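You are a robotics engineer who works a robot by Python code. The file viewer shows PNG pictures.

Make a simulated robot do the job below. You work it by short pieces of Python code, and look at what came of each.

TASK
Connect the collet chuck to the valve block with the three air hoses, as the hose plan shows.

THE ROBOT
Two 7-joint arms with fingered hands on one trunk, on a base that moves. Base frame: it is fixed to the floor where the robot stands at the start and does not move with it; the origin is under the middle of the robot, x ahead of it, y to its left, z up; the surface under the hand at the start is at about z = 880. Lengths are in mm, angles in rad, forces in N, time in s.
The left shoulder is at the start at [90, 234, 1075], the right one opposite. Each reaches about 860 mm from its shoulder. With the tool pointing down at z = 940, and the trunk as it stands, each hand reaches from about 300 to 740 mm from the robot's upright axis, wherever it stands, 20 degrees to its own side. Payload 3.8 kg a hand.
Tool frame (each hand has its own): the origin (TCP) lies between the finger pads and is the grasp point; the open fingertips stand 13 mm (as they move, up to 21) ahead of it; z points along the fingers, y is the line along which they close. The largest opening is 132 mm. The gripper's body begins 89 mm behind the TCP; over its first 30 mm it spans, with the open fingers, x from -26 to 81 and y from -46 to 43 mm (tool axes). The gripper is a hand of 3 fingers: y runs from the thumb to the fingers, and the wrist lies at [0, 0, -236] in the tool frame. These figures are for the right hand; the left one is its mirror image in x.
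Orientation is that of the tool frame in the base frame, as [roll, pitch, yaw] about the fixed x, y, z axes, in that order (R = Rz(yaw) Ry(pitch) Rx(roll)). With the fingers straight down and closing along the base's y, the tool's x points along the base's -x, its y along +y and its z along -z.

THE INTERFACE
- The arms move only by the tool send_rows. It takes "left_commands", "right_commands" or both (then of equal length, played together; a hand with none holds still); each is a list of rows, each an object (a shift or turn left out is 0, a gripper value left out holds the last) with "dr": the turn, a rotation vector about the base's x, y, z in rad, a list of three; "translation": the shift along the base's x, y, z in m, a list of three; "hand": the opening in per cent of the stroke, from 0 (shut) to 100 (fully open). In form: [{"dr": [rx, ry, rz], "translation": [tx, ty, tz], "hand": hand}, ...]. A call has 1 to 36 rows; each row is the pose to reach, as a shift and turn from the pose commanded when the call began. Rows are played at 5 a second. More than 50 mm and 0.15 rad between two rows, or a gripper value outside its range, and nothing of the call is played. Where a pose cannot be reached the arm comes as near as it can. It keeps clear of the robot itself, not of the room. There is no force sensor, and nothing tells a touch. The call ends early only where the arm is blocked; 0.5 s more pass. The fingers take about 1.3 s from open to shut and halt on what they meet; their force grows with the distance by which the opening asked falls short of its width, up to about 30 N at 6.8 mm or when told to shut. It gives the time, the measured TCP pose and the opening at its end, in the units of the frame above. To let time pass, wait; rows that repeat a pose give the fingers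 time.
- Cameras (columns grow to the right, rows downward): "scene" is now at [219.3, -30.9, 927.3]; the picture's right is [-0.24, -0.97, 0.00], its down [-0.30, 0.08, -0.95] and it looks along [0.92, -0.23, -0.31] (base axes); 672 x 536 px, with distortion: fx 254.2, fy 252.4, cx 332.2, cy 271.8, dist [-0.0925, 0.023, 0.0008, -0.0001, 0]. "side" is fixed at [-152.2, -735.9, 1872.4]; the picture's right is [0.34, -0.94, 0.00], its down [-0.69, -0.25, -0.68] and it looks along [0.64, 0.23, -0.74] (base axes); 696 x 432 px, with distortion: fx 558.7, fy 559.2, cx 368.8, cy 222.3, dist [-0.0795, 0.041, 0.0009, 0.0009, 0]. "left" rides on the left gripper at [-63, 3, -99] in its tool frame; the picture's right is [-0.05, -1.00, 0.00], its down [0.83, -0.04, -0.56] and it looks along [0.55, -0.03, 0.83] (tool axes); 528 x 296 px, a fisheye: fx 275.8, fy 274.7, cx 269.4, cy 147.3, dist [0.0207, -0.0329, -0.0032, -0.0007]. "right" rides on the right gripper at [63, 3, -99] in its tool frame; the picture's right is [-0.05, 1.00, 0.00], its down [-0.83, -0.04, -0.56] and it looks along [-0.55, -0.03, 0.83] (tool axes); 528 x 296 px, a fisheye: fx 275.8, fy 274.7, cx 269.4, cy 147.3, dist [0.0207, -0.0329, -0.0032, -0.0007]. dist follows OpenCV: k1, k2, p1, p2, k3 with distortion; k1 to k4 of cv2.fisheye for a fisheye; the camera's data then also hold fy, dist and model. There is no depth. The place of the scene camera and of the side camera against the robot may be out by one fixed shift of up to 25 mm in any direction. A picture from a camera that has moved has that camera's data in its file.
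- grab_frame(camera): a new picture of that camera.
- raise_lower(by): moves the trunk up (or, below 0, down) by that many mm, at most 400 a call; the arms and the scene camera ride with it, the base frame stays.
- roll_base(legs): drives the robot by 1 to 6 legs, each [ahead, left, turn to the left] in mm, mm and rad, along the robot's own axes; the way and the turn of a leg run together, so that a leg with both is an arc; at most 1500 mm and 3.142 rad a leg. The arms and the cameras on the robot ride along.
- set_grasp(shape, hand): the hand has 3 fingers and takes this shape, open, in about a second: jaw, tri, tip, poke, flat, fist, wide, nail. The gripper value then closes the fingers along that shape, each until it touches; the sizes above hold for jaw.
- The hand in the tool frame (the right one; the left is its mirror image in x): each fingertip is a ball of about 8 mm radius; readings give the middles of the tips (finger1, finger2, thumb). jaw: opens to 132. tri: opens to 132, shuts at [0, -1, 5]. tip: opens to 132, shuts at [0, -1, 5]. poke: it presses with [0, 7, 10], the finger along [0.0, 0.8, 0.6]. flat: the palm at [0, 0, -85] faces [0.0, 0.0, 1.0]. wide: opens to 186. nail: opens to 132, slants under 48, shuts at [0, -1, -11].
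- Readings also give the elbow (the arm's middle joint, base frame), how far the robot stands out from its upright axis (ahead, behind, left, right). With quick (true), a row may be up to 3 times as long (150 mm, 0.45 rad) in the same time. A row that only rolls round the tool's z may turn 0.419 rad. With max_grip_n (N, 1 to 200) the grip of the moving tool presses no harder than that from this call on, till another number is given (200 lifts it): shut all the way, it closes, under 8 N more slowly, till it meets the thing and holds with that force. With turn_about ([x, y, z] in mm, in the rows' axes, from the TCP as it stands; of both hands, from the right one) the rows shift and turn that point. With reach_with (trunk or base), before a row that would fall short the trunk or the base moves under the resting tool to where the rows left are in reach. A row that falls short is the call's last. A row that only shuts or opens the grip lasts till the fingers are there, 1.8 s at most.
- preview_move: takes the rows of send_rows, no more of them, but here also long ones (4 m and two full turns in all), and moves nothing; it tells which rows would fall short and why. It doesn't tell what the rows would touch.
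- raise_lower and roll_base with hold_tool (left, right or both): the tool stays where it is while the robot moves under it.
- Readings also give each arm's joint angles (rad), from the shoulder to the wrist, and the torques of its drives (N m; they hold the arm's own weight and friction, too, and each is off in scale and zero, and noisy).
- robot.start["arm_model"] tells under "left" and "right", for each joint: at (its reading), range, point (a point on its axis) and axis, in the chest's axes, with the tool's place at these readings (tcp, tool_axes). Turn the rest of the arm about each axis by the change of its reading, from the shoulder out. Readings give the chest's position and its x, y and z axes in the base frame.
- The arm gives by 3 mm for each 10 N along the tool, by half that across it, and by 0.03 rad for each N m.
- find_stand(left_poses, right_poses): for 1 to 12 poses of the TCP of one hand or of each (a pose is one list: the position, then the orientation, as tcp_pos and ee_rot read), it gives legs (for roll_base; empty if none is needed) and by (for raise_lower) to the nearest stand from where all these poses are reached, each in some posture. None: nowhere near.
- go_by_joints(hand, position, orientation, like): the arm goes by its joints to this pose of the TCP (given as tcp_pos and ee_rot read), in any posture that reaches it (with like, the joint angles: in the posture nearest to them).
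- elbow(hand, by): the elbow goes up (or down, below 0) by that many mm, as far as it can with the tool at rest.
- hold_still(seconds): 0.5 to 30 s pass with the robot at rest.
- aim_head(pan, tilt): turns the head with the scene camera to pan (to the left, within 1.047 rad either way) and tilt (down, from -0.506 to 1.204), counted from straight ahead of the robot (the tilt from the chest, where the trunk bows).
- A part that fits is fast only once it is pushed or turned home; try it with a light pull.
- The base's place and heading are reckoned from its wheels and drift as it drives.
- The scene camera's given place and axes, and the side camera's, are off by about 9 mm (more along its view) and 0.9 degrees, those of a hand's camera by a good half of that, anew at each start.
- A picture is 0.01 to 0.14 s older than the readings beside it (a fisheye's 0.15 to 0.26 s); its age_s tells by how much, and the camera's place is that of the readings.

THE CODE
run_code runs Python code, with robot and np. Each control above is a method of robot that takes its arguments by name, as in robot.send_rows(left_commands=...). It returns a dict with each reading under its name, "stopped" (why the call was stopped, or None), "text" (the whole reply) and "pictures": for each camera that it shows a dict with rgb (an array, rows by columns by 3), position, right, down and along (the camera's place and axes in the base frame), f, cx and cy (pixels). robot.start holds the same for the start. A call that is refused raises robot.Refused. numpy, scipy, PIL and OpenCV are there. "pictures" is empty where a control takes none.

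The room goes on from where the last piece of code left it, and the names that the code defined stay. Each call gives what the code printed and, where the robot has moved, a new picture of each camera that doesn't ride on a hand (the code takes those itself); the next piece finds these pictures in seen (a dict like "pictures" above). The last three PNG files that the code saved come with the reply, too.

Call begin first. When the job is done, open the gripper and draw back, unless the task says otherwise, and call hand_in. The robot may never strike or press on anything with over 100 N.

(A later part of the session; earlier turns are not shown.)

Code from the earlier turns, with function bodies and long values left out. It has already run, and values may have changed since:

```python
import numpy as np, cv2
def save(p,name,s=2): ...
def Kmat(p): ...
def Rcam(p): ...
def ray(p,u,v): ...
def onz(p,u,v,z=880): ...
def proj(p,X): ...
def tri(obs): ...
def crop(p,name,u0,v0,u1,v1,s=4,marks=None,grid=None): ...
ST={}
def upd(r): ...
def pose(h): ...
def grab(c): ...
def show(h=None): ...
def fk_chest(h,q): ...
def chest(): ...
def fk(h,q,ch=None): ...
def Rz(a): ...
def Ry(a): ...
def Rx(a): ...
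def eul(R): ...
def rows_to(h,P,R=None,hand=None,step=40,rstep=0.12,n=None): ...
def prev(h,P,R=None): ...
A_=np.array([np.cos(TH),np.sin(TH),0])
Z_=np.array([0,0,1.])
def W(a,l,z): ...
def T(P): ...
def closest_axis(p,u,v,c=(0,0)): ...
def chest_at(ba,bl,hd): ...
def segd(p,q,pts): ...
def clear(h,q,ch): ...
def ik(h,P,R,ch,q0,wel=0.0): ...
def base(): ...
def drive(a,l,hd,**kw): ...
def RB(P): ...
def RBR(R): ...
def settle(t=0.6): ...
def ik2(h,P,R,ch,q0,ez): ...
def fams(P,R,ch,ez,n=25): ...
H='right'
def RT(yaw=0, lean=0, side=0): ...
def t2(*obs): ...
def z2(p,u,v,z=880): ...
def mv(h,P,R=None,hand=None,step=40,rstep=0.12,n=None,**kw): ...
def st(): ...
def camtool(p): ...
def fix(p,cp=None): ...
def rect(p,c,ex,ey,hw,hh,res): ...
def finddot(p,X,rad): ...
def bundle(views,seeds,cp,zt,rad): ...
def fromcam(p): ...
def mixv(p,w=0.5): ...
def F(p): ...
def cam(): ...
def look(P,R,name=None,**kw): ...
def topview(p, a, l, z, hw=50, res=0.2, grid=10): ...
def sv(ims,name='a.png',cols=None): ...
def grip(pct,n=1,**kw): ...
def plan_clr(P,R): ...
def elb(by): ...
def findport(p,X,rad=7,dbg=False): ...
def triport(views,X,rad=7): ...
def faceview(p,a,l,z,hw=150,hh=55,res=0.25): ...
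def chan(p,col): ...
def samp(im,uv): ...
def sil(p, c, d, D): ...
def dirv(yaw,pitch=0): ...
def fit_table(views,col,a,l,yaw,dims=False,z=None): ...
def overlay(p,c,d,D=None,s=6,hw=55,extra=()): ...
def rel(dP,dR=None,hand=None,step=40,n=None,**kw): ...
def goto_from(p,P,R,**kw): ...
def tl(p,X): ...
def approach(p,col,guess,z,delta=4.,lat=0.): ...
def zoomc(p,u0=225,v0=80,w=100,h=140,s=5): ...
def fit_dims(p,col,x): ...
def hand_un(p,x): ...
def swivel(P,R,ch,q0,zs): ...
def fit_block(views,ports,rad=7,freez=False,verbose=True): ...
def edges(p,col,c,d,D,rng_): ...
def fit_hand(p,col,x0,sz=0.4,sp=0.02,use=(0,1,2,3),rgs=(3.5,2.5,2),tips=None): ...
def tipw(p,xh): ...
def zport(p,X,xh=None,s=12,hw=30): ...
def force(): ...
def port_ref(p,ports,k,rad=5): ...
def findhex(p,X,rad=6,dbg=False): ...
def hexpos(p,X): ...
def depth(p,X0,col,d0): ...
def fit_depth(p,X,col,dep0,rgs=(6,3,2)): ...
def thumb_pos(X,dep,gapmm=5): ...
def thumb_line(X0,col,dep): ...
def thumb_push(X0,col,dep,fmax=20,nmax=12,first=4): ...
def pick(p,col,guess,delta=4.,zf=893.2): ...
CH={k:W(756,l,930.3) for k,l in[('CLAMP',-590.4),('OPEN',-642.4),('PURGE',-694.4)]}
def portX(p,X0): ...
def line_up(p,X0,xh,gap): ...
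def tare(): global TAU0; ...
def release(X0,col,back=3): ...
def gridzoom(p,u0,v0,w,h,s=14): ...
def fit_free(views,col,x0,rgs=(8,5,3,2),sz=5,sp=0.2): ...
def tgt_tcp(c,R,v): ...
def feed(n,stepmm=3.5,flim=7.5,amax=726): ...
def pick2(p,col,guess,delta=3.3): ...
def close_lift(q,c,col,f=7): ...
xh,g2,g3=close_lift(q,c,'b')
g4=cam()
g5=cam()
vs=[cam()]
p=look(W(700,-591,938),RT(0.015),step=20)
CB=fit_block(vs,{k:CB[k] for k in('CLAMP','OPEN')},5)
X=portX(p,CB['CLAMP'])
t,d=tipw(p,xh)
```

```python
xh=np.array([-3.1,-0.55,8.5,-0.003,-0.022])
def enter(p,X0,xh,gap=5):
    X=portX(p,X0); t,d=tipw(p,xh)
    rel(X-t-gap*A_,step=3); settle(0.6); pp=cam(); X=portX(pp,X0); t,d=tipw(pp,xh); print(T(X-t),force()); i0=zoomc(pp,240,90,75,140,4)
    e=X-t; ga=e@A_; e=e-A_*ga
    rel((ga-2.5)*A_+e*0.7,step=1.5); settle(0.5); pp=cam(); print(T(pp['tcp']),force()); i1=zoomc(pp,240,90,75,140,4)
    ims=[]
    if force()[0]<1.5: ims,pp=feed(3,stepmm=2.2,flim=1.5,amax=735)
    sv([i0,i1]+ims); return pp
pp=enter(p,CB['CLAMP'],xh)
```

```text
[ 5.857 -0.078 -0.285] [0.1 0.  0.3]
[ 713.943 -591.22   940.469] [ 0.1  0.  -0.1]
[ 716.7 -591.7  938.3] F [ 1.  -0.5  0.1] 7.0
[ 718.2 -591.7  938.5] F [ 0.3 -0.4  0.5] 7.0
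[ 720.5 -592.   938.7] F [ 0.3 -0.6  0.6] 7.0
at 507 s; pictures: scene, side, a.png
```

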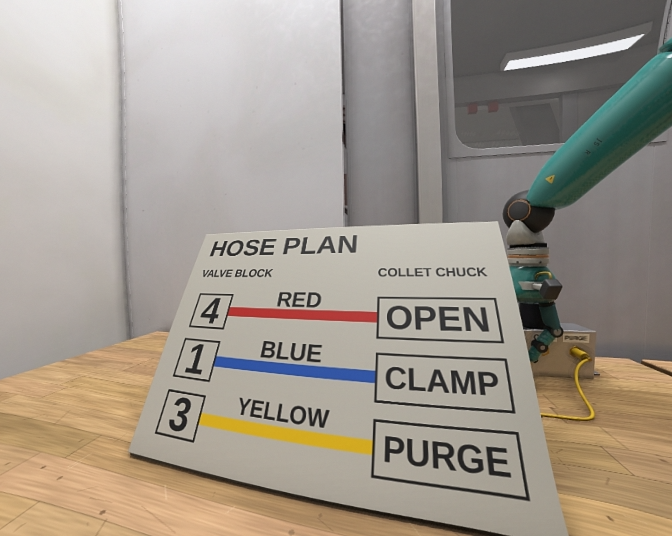

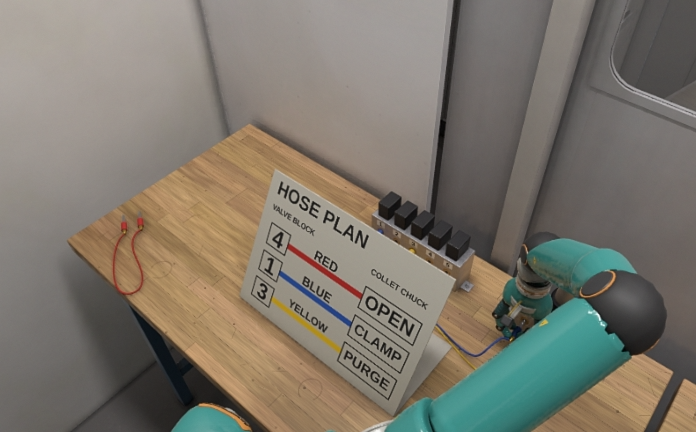

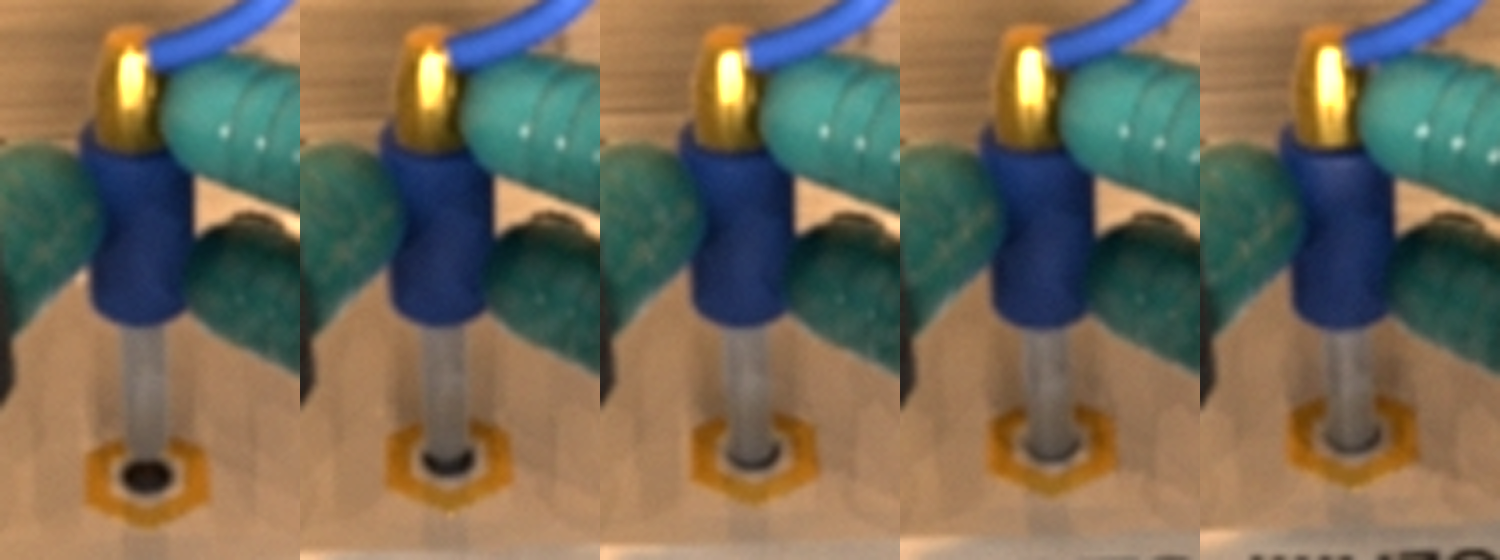

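```python
rel(2.5*A_); grip(0,max_grip_n=20)
ims,pp=feed(6,stepmm=3,flim=9,amax=729.5)
p,x,m,X=release(CB['CLAMP'],'b',back=max(0.5,force()[0]*0.55))
sv(ims); i0=overlay(p,*m,extra=[X],s=5)
if x[0]>11:
    dep=x[0]; rel(24*Z_,step=8); p,x,m,X,t=thumb_line(CB['CLAMP'],'b',dep)
sv([i0,overlay(p,*m,s=5,extra=[X,m[0]-26*A_])],'b.png')
```

```text
[ 724.7 -592.2  938.9] F [ 2.2 -1.2  0.8] 5.9
[ 725.1 -592.3  939. ] F [ 5.1 -0.6  0.2] 6.2
[ 729.1 -591.5  940.4] F [ 5.5 -0.7 -0.9] 5.5
[ 732.1 -591.1  940.2] F [ 6.9  0.1 -1.1] 4.8
released: depth [15.58 -0.19 -0.  ] F [ 0.1 -0.1  1.2]
tcp [ 695.9 -568.9  934.6] rot [0.003 0.001 0.002] gap 27.8 q [ 0.12  2.22 -0.67  1.9  -0.99  0.83  2.47] elb [ 539. -734. 1357.] clr 117
F [-0. -0.  0.] depth [16.8  -0.07 -0.  ] port [ 760.8 -591.   930.3] tail in tool [-14.  -22.5   4.7] thumb [0.0, -22.7, 4.0]
at 521 s; pictures: scene, side, a.png, b.png
```

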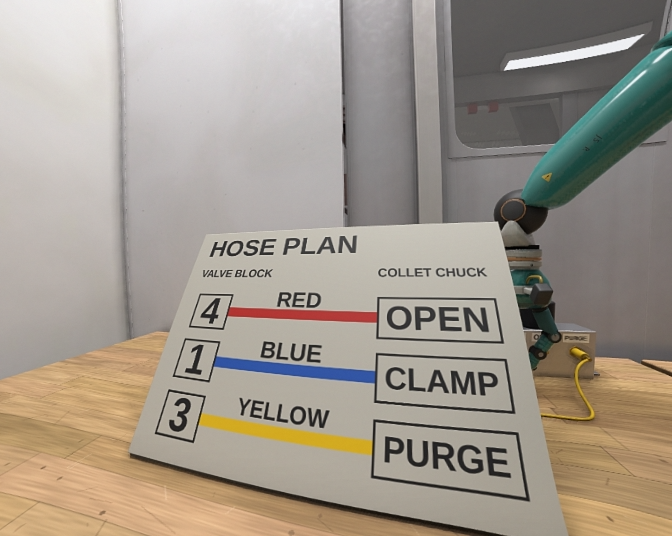

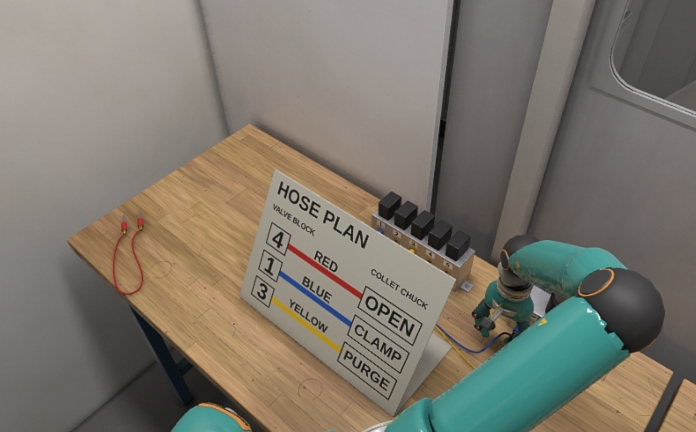

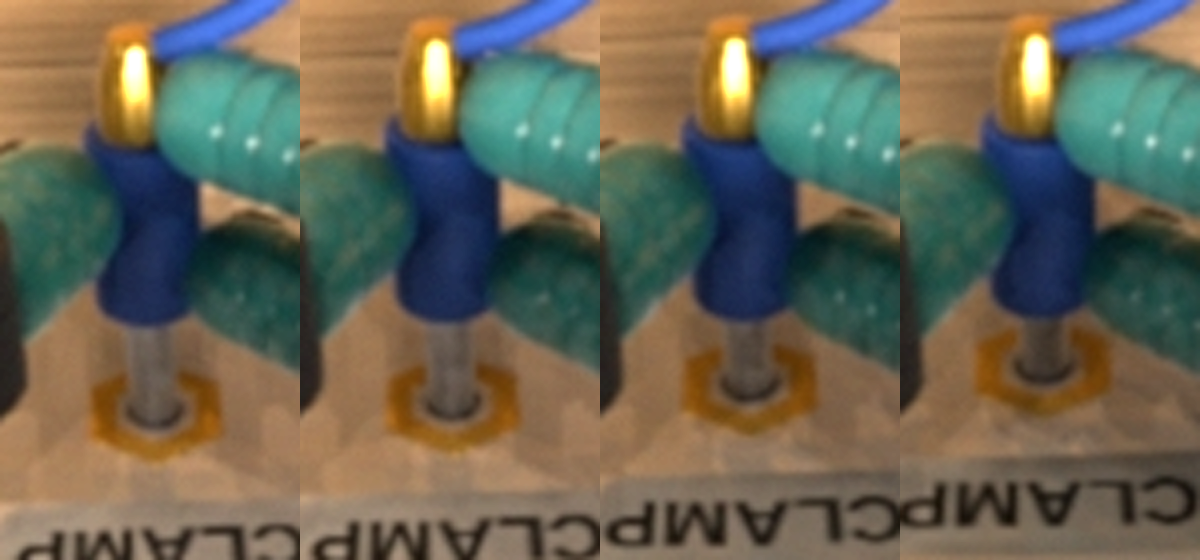

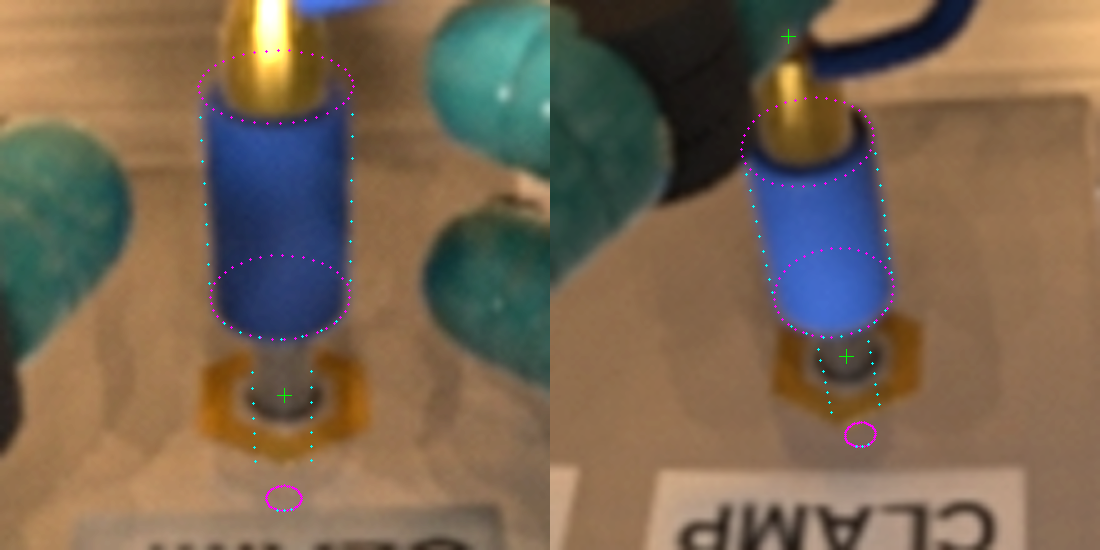

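```python
tare(); rel(2*A_-0.5*Z_,step=2)
ims,tot=thumb_push(CB['CLAMP'],'b',16.5,fmax=21,nmax=13,first=3)
sv(ims[-7:])
```

```text
[ 704.  -569.8  934.2] F [ 2.7 -0.3 -1.1] depth [16.91 -0.55  0.03] tail in tool [ -6.3 -21.3   3.9]
[ 704.7 -570.3  933.2] F [ 5.4 -0.5 -0.3] depth [16.91 -0.71  0.04] tail in tool [ -4.4 -21.2   2.9]
[ 705.5 -570.1  933.2] F [ 7.6 -1.2 -0.8] depth [17.05 -0.65  0.04] tail in tool [ -4.9 -21.2   2.9]
[ 705.7 -570.6  933.1] F [12.  -1.  -1.7] depth [17.11 -0.66  0.03] tail in tool [ -4.2 -21.3   2.8]
[ 708.6 -569.2  933.5] F [14.7 -0.3 -1.5] depth [19.55 -0.28  0.02] tail in tool [ -4.2 -21.5   3.2]
[ 712.2 -571.2  933.4] F [12.5 -0.7 -0.9] depth [24.02 -0.45  0.03] tail in tool [ -4.3 -21.3   3.1]
[ 716.7 -570.5  933.3] F [12.2 -0.2 -1.4] depth [27.72 -0.21  0.03] tail in tool [ -4.8 -21.5   3. ]
[ 718.4 -570.2  934.1] F [13.7 -0.8 -1. ] depth [28.92 -0.37  0.02] tail in tool [ -4.8 -21.4   3.8]
[ 718.8 -568.6  933.8] F [19.9 -0.6 -1.4] depth [29.12 -0.27  0.02] tail in tool [ -4.1 -21.6   3.5]
[ 719.3 -569.4  933.6] F [24.9 -1.  -2.1] depth [28.89 -0.33  0.02] tail in tool [ -3.4 -21.4   3.4]
at 534 s; pictures: scene, side, a.png
```

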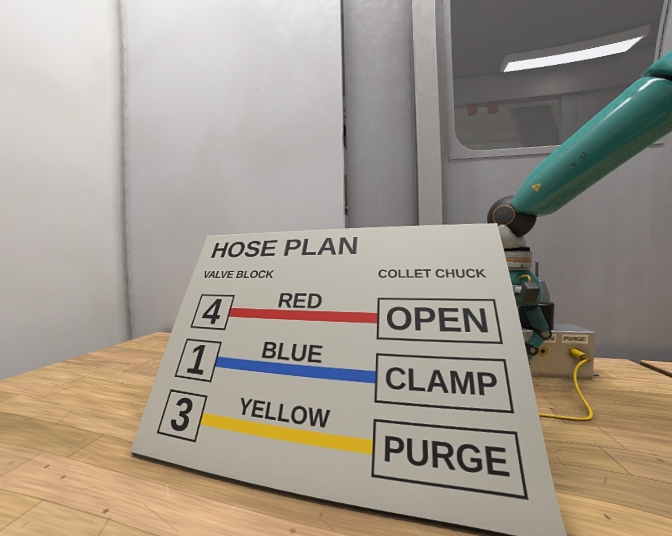

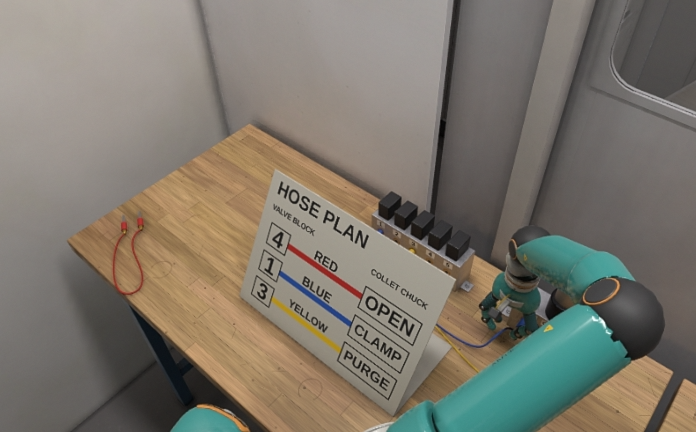

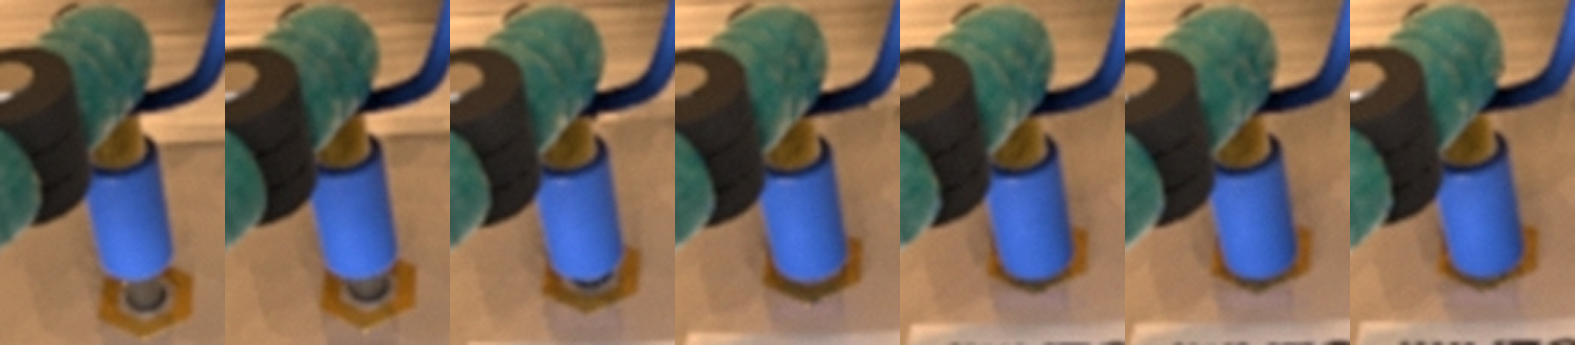

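```python
rel(-23*A_,step=4); settle(0.5); p=cam(); print(force(),depth(p,CB['CLAMP'],'b',29)[0]); st()
rel(50*Z_,step=12); mv(H,W(712,-570,1100),RT(0),step=25); elb(80); st()
p=cam(); save(p,'a.png')
drive(77,-230,1.0); settle(); st(); p=cam(); save(p,'b.png')
drive(75,100,1.0); settle(); st()
mv(H,W(660,160,1060),RT(0.5),step=30); elb(80); st()
prev(H,W(470,260,1000),RT(1.1))
```

```text
[-0.  -0.   0.3] [28.781 -0.109  0.01 ]
tcp [ 707.5 -570.6  932. ] rot [0.001 0.003 0.001] gap 26.1 q [ 0.11  2.19 -0.64  1.85 -0.99  0.86  2.45] elb [ 540. -737. 1350.] clr 125
tcp [ 713.8 -570.4 1098.2] rot [0.001 0.001 0.001] gap 26.1 q [ 0.16  2.55 -0.66  1.7  -0.53  1.13  2.12] elb [ 466. -705. 1436.] clr 231
base [  81.987 -236.416    0.996]
tcp [ 712.1 -314.  1098.9] rot [0.003 0.    0.001] gap 26.1 q [ 0.16  2.55 -0.66  1.7  -0.53  1.13  2.12] elb [ 466. -446. 1437.] clr 220
base [62.534 96.608  1.008]
tcp [ 696.7   27.9 1098.6] rot [ 0.002 -0.001  0.011] gap 26.1 q [ 0.16  2.55 -0.66  1.7  -0.53  1.13  2.12] elb [ 452. -113. 1438.] clr 231
tcp [ 658.8  159.5 1058. ] rot [-0.004  0.003  0.501] gap 26.1 q [-0.22  2.51 -0.08  1.72 -0.63  1.07  2.03] elb [ 487.  -51. 1421.] clr 253
every row is in reach
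right fingertips at the last pose, as now bent (base frame): [[509.0, 91.0, 997.0], [526.0, 107.0, 997.0], [547.0, 67.0, 998.0]]
at 549 s; pictures: scene, side, a.png, b.png
```

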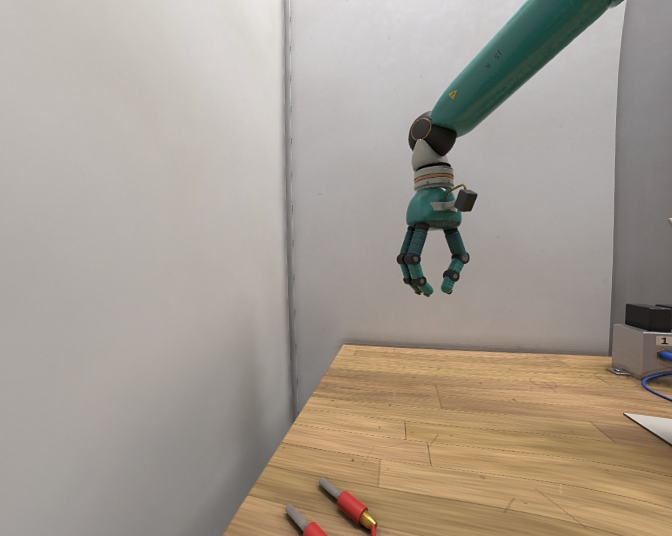

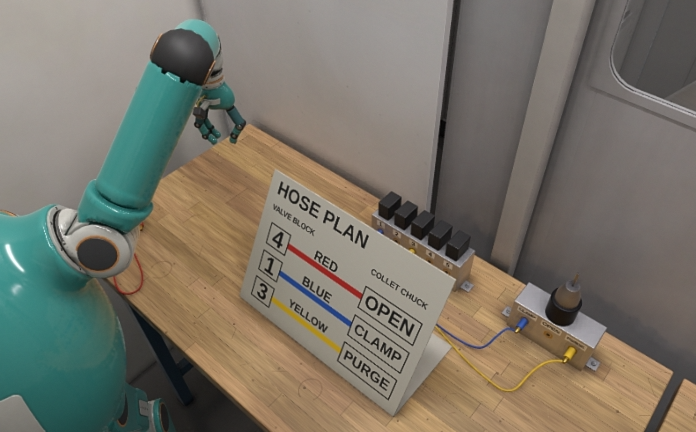

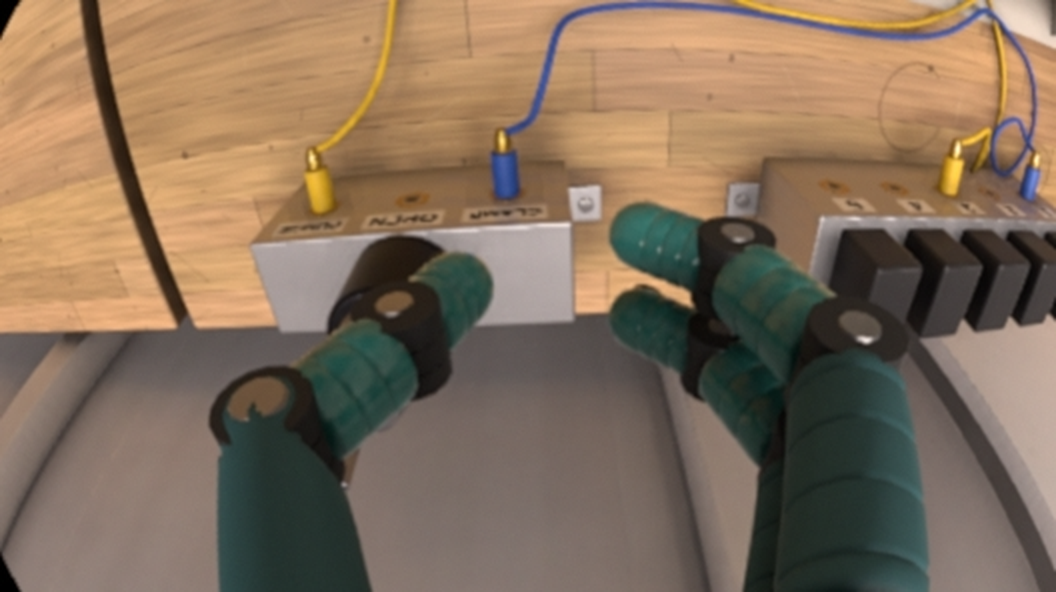

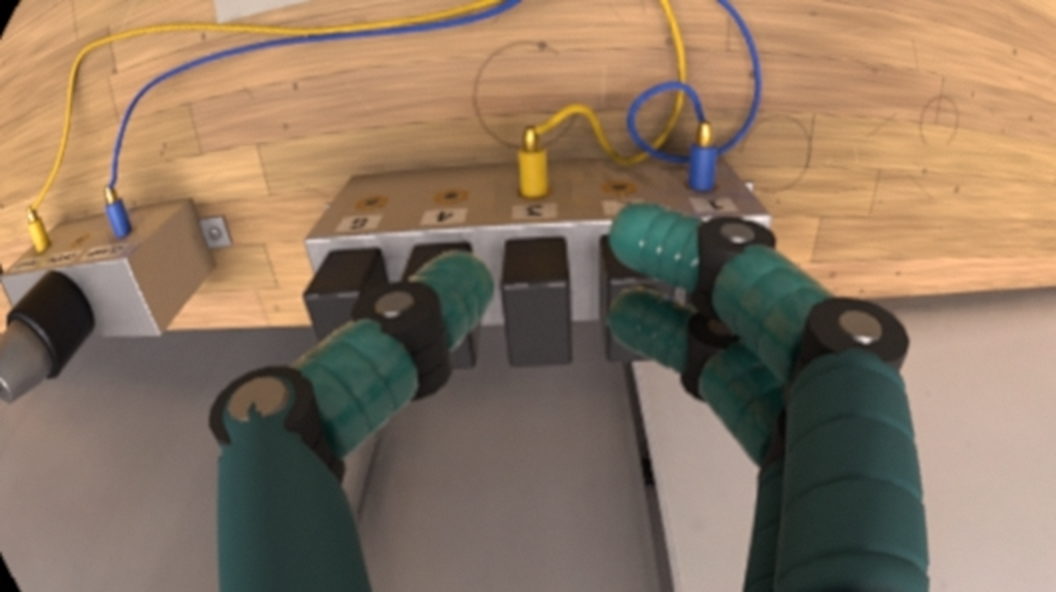

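```python
mv(H,W(560,220,1030),RT(0.9),step=30); elb(60); st()
p=look(W(440,260,960),RT(1.05),step=25); st()
sv([topview(p,430,285,887.5,hw=55)]); save(p,'b.png')
```

```text
tcp [ 563.8  219.9 1030.4] rot [ 0.003 -0.001  0.9  ] gap 26.1 q [-0.35  2.53  0.24  1.94 -0.78  0.97  2.04] elb [ 490.  -26. 1415.] clr 275
tcp [437.8 260.6 962.7] rot [-0.003  0.001  1.045] gap 26.1 q [-0.8   2.57  0.83  2.15 -1.17  0.93  2.56] elb [ 519.   30. 1366.] clr 251
at 554 s; pictures: scene, side, a.png, b.png
```

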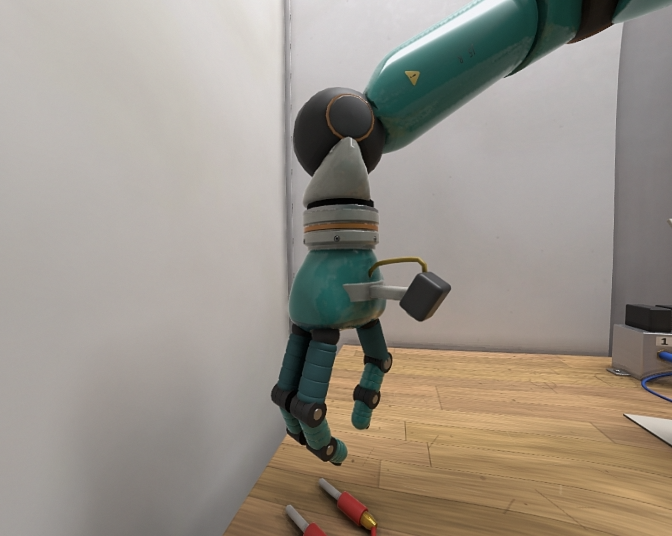

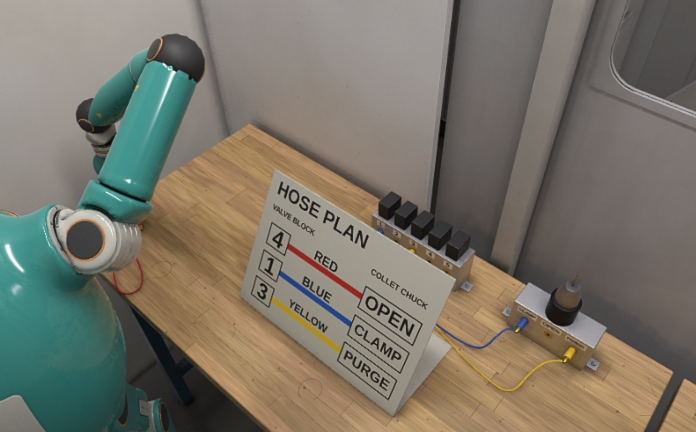

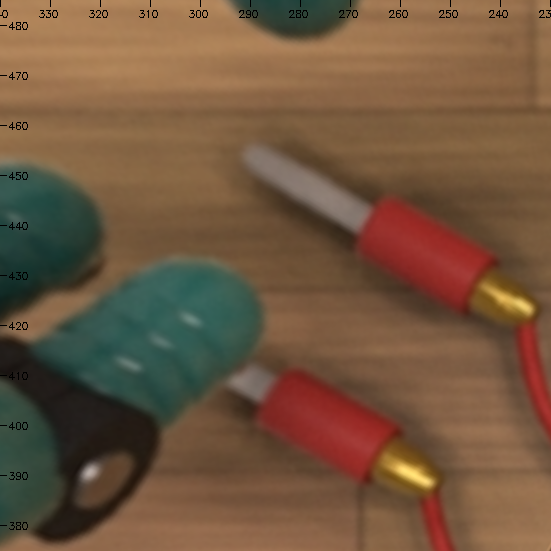

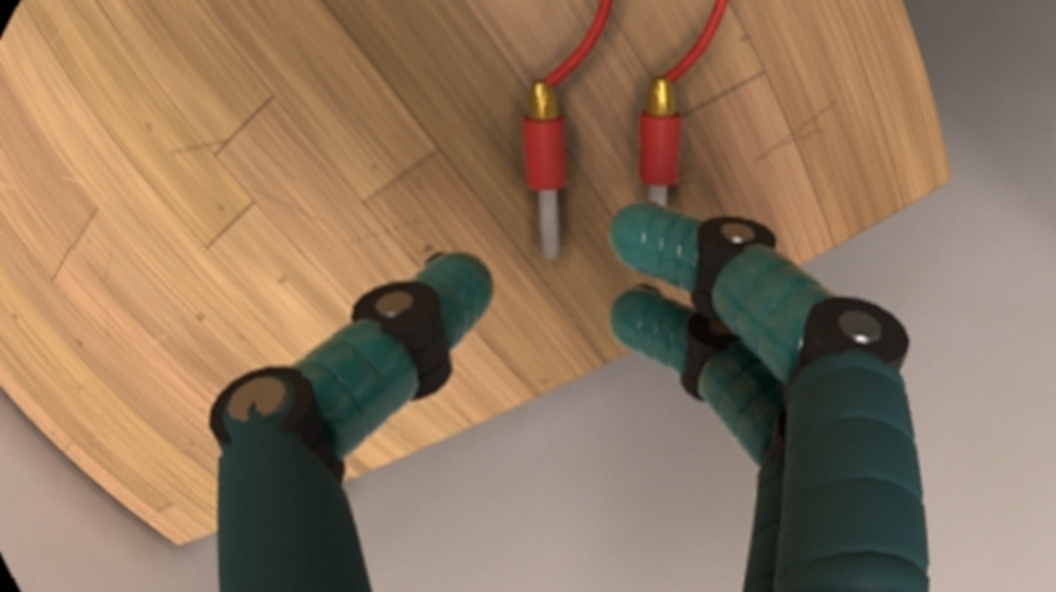

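```python
x,(c,d,D)=fit_table([p],'r',434,255,1.06)
r=prev(H,c-3.3*d+5*Z_,RT(x[2]))
if 'every row' in r['text']:
    p=look(c-3*d+45*Z_,RT(x[2]),step=15); st()
    q,x,c,d=pick2(p,'r',x); sv([overlay(q,c,d,hw=68)])
```

```text
fit [433.717 254.064   1.053] rms 0.41 n [[18, 14, 7, 3]]
every row is in reach
right fingertips at the last pose, as now bent (base frame): [[469.0, 96.0, 886.0], [487.0, 112.0, 886.0], [506.0, 71.0, 887.0]]
tcp [430.2 250.3 931.1] rot [ 0.003 -0.003  1.052] gap 26.1 q [-0.89  2.56  0.85  2.19 -1.3   0.88  2.65] elb [ 533.   34. 1353.] clr 238
fit [433.194 253.133   1.051] rms 0.4 n [[18, 14, 7, 3]]
fit [434.173 254.297   1.053] rms 0.42 n [[18, 14, 7, 3]]
plug in tool [-4.   1.1 27.5] dir [-1.     0.     0.004] tcp z 915.0
tcp [432.9 249.6 914.4] rot [ 0.003 -0.003  1.052] gap 26.1 q [-0.98  2.56  0.89  2.19 -1.38  0.87  2.69] elb [ 538.   39. 1338.] clr 229
fit [434.173 254.297   1.053] rms 0.42 n [[18, 14, 7, 3]]
fit [433.62  254.074   1.053] rms 0.45 n [[18, 14, 7, 3]]
plug in tool [-4.   0.7 10.7] dir [-1.     0.001 -0.001] tcp z 898.2
tcp [432.5 249.  897.6] rot [-0.003  0.     1.052] gap 21.4 q [-1.11  2.56  0.98  2.17 -1.45  0.91  2.72] elb [ 550.   43. 1313.] clr 213
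fit [433.62  254.074   1.053] rms 0.45 n [[18, 14, 7, 3]]
fit [433.953 254.855   1.058] rms 0.42 n [[18, 14, 7, 3]]
plug in tool [-3.4 -0.4  7.6] dir [-1.    -0.002 -0.007] tcp z 895.1
tcp [431.5 251.1 895.8] rot [-0.001  0.007  1.059] gap 21.4 q [-1.12  2.57  0.98  2.16 -1.45  0.9   2.71] elb [ 549.   44. 1312.] clr 213
[-0.1 -0.  -0.2] 21.4
z 895.6 [-0.2  0.7 -2.9] 21.6
fit [433.658 254.837   1.06 ] rms 0.46 n [[18, 14, 7, 3]]
in tool [-4.  -0.1  8. ] [-1.     0.001 -0.007]
at 561 s; pictures: scene, side, a.png
```

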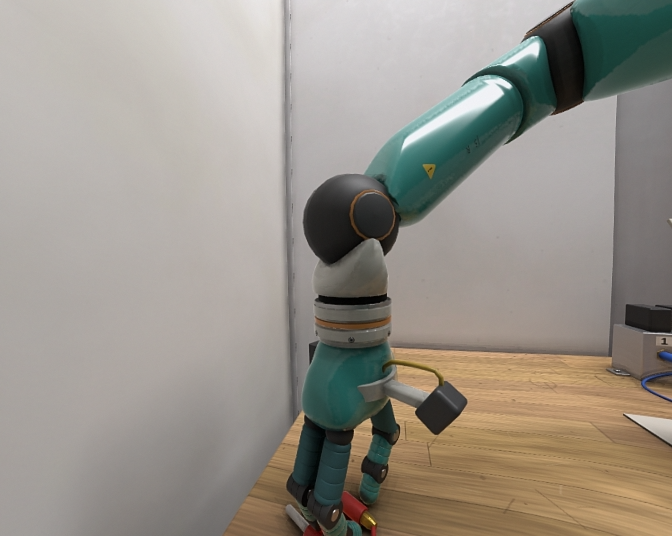

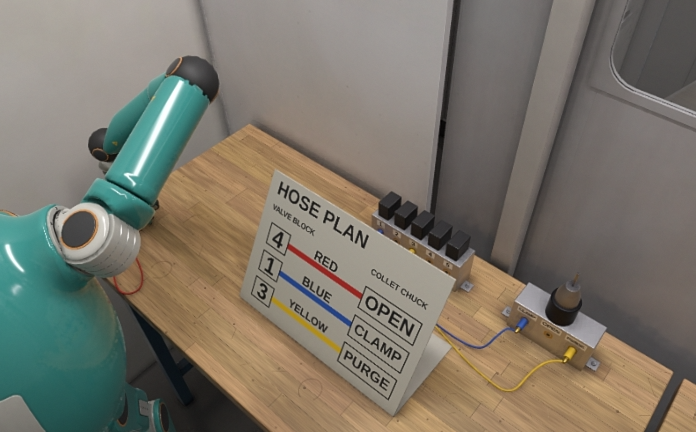

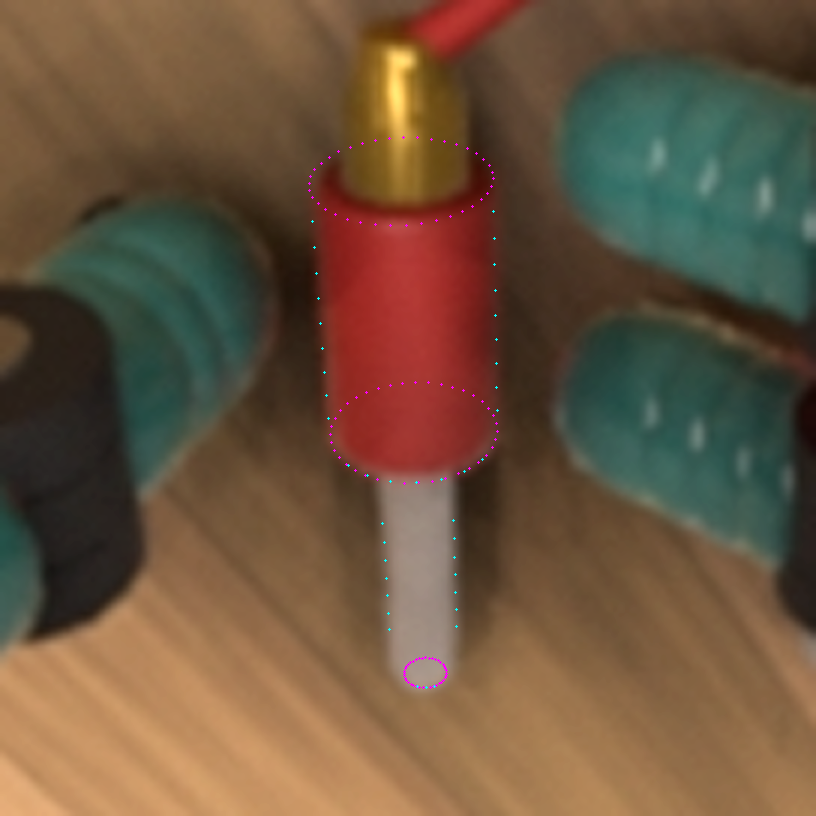

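```python
rel(45*Z_,step=10); settle(0.5)
b=base(); drive(b[0]+3,b[1]+45,1.0); settle(0.6); st()
p=look(c-3*d+45*Z_,RT(x[2]),step=15); st()
q,x,c,d=pick2(p,'r',x,delta=3.8); sv([overlay(q,c,d,hw=68)])
```

```text
base [ 66.846 145.      1.   ]
tcp [434.7 296.9 939.9] rot [0.    0.006 1.059] gap 22.2 q [-1.    2.52  1.    2.17 -1.32  0.98  2.65] elb [ 545.   71. 1335.] clr 243
tcp [432.4 250.2 933.1] rot [0.002 0.005 1.06 ] gap 22.2 q [-0.94  2.41  0.89  2.33 -1.42  0.95  2.7 ] elb [ 550.   37. 1337.] clr 227
fit [433.683 253.592   1.052] rms 0.4 n [[18, 14, 7, 3]]
fit [434.101 253.591   1.051] rms 0.44 n [[18, 14, 7, 3]]
plug in tool [-5.2 -1.  27.9] dir [-1.     0.001  0.002] tcp z 915.4
tcp [429.7 248.7 914.9] rot [-0.005 -0.003  1.051] gap 22.2 q [-0.98  2.45  0.86  2.33 -1.48  0.9   2.76] elb [ 553.   47. 1335.] clr 230
fit [434.101 253.591   1.051] rms 0.44 n [[18, 14, 7, 3]]
fit [433.001 253.419   1.052] rms 0.43 n [[18, 14, 7, 3]]
plug in tool [-1.7  0.8 11.2] dir [-1.     0.002  0.001] tcp z 898.7
tcp [432.  251.5 898.4] rot [ 0.009 -0.001  1.051] gap 22.2 q [-1.02  2.47  0.84  2.31 -1.52  0.85  2.77] elb [ 552.   53. 1330.] clr 229
fit [433.001 253.419   1.052] rms 0.43 n [[18, 14, 7, 3]]
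fit [432.505 252.396   1.054] rms 0.38 n [[18, 14, 7, 3]]
plug in tool [-3.   0.3  7.4] dir [-1.     0.004  0.002] tcp z 894.9
tcp [431.2 249.1 894.2] rot [-0.007 -0.003  1.051] gap 22.2 q [-1.02  2.48  0.84  2.32 -1.54  0.85  2.79] elb [ 550.   57. 1329.] clr 231
[ 0.  -0.  -0.5] 22.2
z 894.2 [-0.3 -0.3 -1.6] 21.8
z 894.6 [ 1.8  0.5 -6.7] 20.9
fit [433.495 253.842   1.057] rms 0.4 n [[18, 14, 7, 3]]
in tool [-3.2 -0.5  7.1] [-1.     0.005  0.001]
at 574 s; pictures: scene, side, a.png
```

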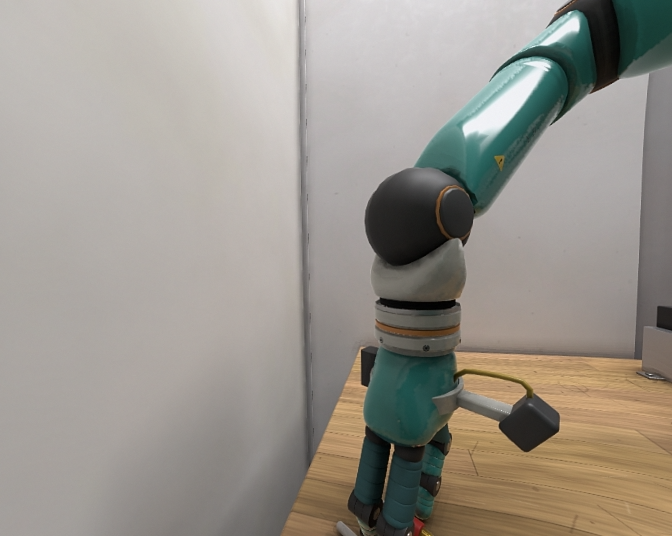

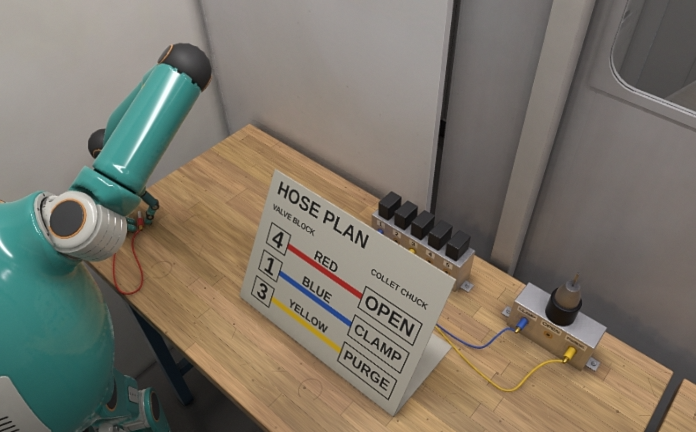

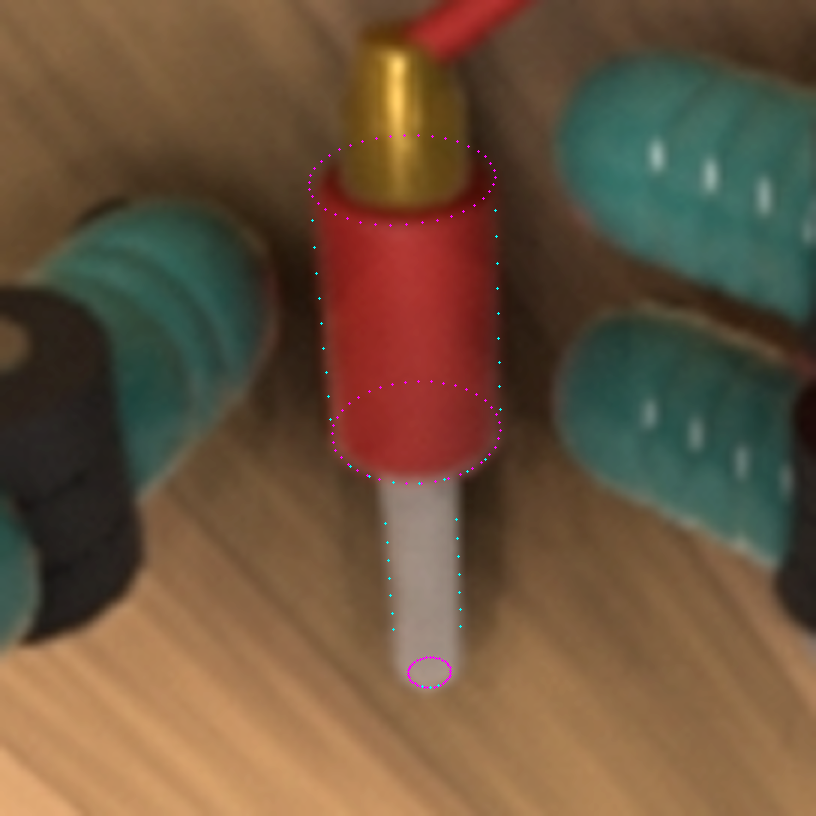

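```python
rel(0.8*Z_)
xh,g2,g3=close_lift(q,c,'r')
sv([overlay(g,*hand_un(g,xh),hw=68,s=5) for g in(g2,g3)])
tp=np.array(ST['right_fingertips']); print('sep',tp[1,1]-tp[2,1])
if 22<tp[1,1]-tp[2,1]<29:
    mv(H,W(480,240,1000),RT(0.95),step=25); elb(80)
    mv(H,W(600,210,1040),RT(0.5),step=25); elb(80); st()
    mv(H,W(690,150,1070),RT(0.1),step=25); elb(80); st()
    mv(H,W(715,85,1080),RT(0),step=25); elb(80); st()
    g4=cam(); print(ST['right_fingertips']); save(g4,'b.png')
```

```text
[[12.6, 12.2, 5.0], [-12.2, 11.4, 5.1], [-0.6, -13.7, 3.8]]
8.9 [[12.6, 12.2, 5.0], [-12.9, 11.4, 6.1], [0.6, -13.5, 3.7]]
tcp [432.5 249.7 921. ] rot [-0.006 -0.002  1.05 ] gap 8.9 q [-0.95  2.44  0.85  2.33 -1.46  0.91  2.74] elb [ 549.   44. 1339.] clr 232
hand fit [-2.398  0.045  7.045 -0.052  0.009] tip [-43.34  -2.1    6.7 ] rms 0.43 [ 6 14  7  3]
hand fit [-1.48  -0.38   7.103 -0.049 -0.001] tip [-42.43  -2.4    7.13] rms 0.54 [ 6 14  7  3]
sep 24.9
tcp [ 599.6  211.6 1039. ] rot [-0.003  0.001  0.498] gap 9.1 q [-0.13  2.55 -0.1   1.97 -0.68  0.94  2.21] elb [ 477.  -11. 1434.] clr 285
tcp [ 692.8  152.  1069.2] rot [0.002 0.005 0.096] gap 9.1 q [-0.11  2.51 -0.32  1.68 -0.56  1.08  2.23] elb [ 485.  -28. 1424.] clr 263
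tcp [ 711.3   84.1 1080.6] rot [-0.004 -0.002  0.002] gap 9.1 q [ 0.01  2.56 -0.59  1.66 -0.47  1.08  2.09] elb [ 468.  -42. 1434.] clr 247
[[12.6, 12.2, 5.0], [-12.3, 12.0, 4.4], [-0.6, -13.1, 3.7]]
at 588 s; pictures: scene, side, a.png, b.png
```

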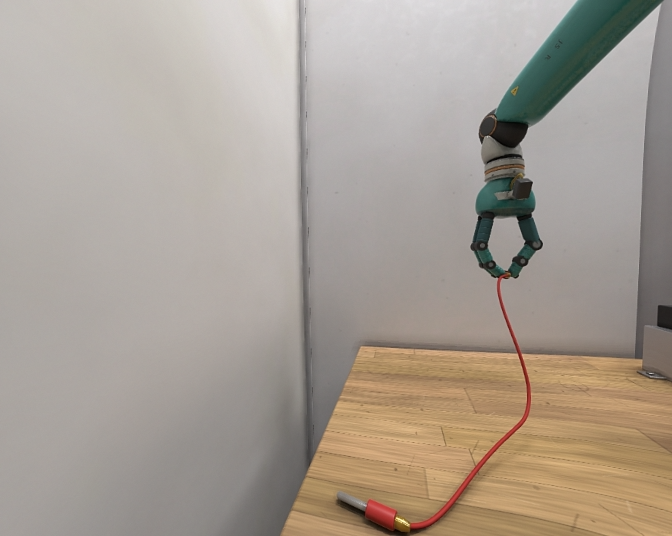

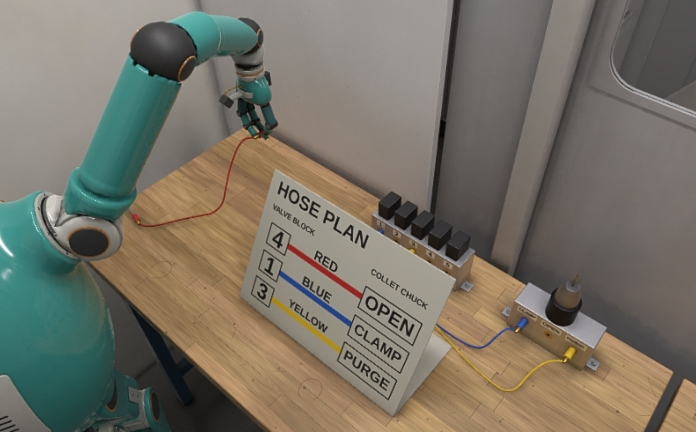

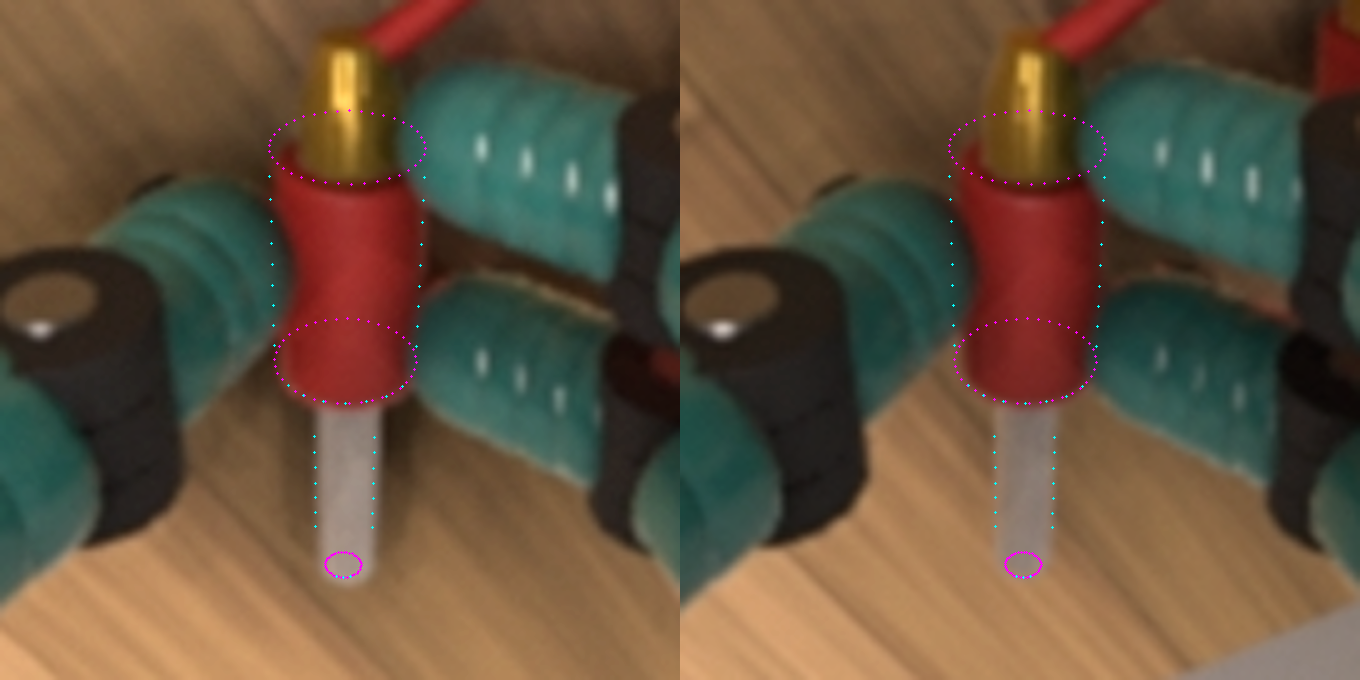

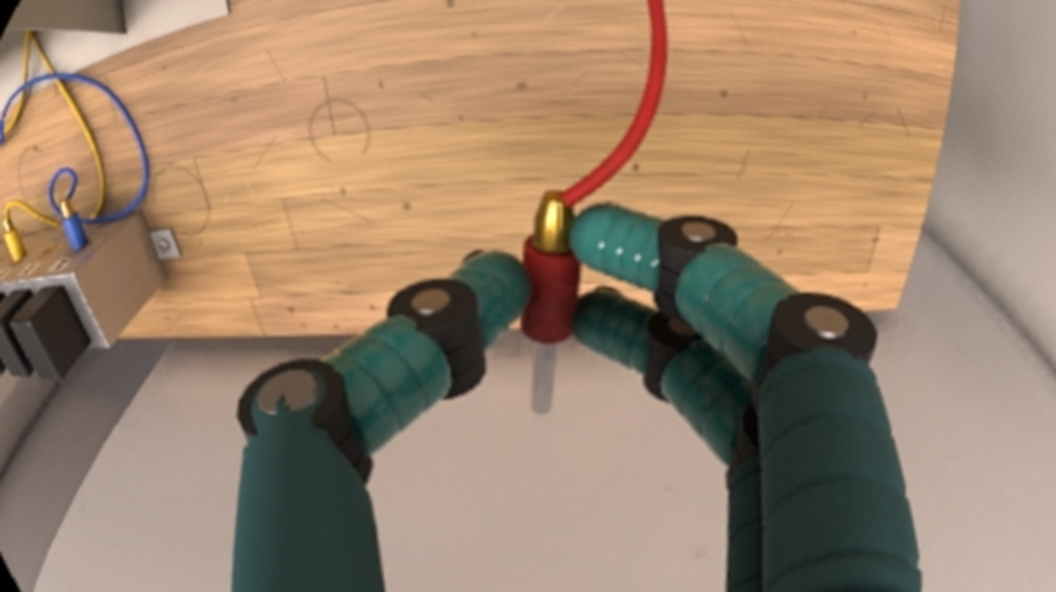

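```python
x4=fit_hand(g4,'r',[-1.5,-0.4,7.1,-0.1,0],rgs=(6,4,2.5,2))
drive(77,-60,1.0); settle(0.5); st(); g5=cam(); print(ST['right_fingertips']); save(g5,'b.png')
x5=fit_hand(g5,'r',x4,rgs=(6,4,2.5,2))
sv([overlay(g,*hand_un(g,xx),hw=68,s=5) for g,xx in((g4,x4),(g5,x5))])
```

```text
hand fit [-2.341  0.084  7.659 -0.104  0.022] tip [-43.11  -4.17   6.75] rms 0.61 [ 6 14  7  3]
base [ 76.172 -62.522   0.994]
tcp [ 718.3 -132.5 1081. ] rot [-0.002 -0.001 -0.011] gap 9.1 q [ 0.01  2.55 -0.59  1.66 -0.47  1.08  2.09] elb [ 471. -254. 1433.] clr 205
[[12.6, 12.2, 5.0], [-12.3, 12.0, 4.4], [-0.6, -13.1, 3.7]]
hand fit [-2.635  0.138  8.043 -0.113  0.028] tip [-43.36  -4.48   6.89] rms 0.56 [ 7 14  7  3]
at 591 s; pictures: scene, side, b.png, a.png
```

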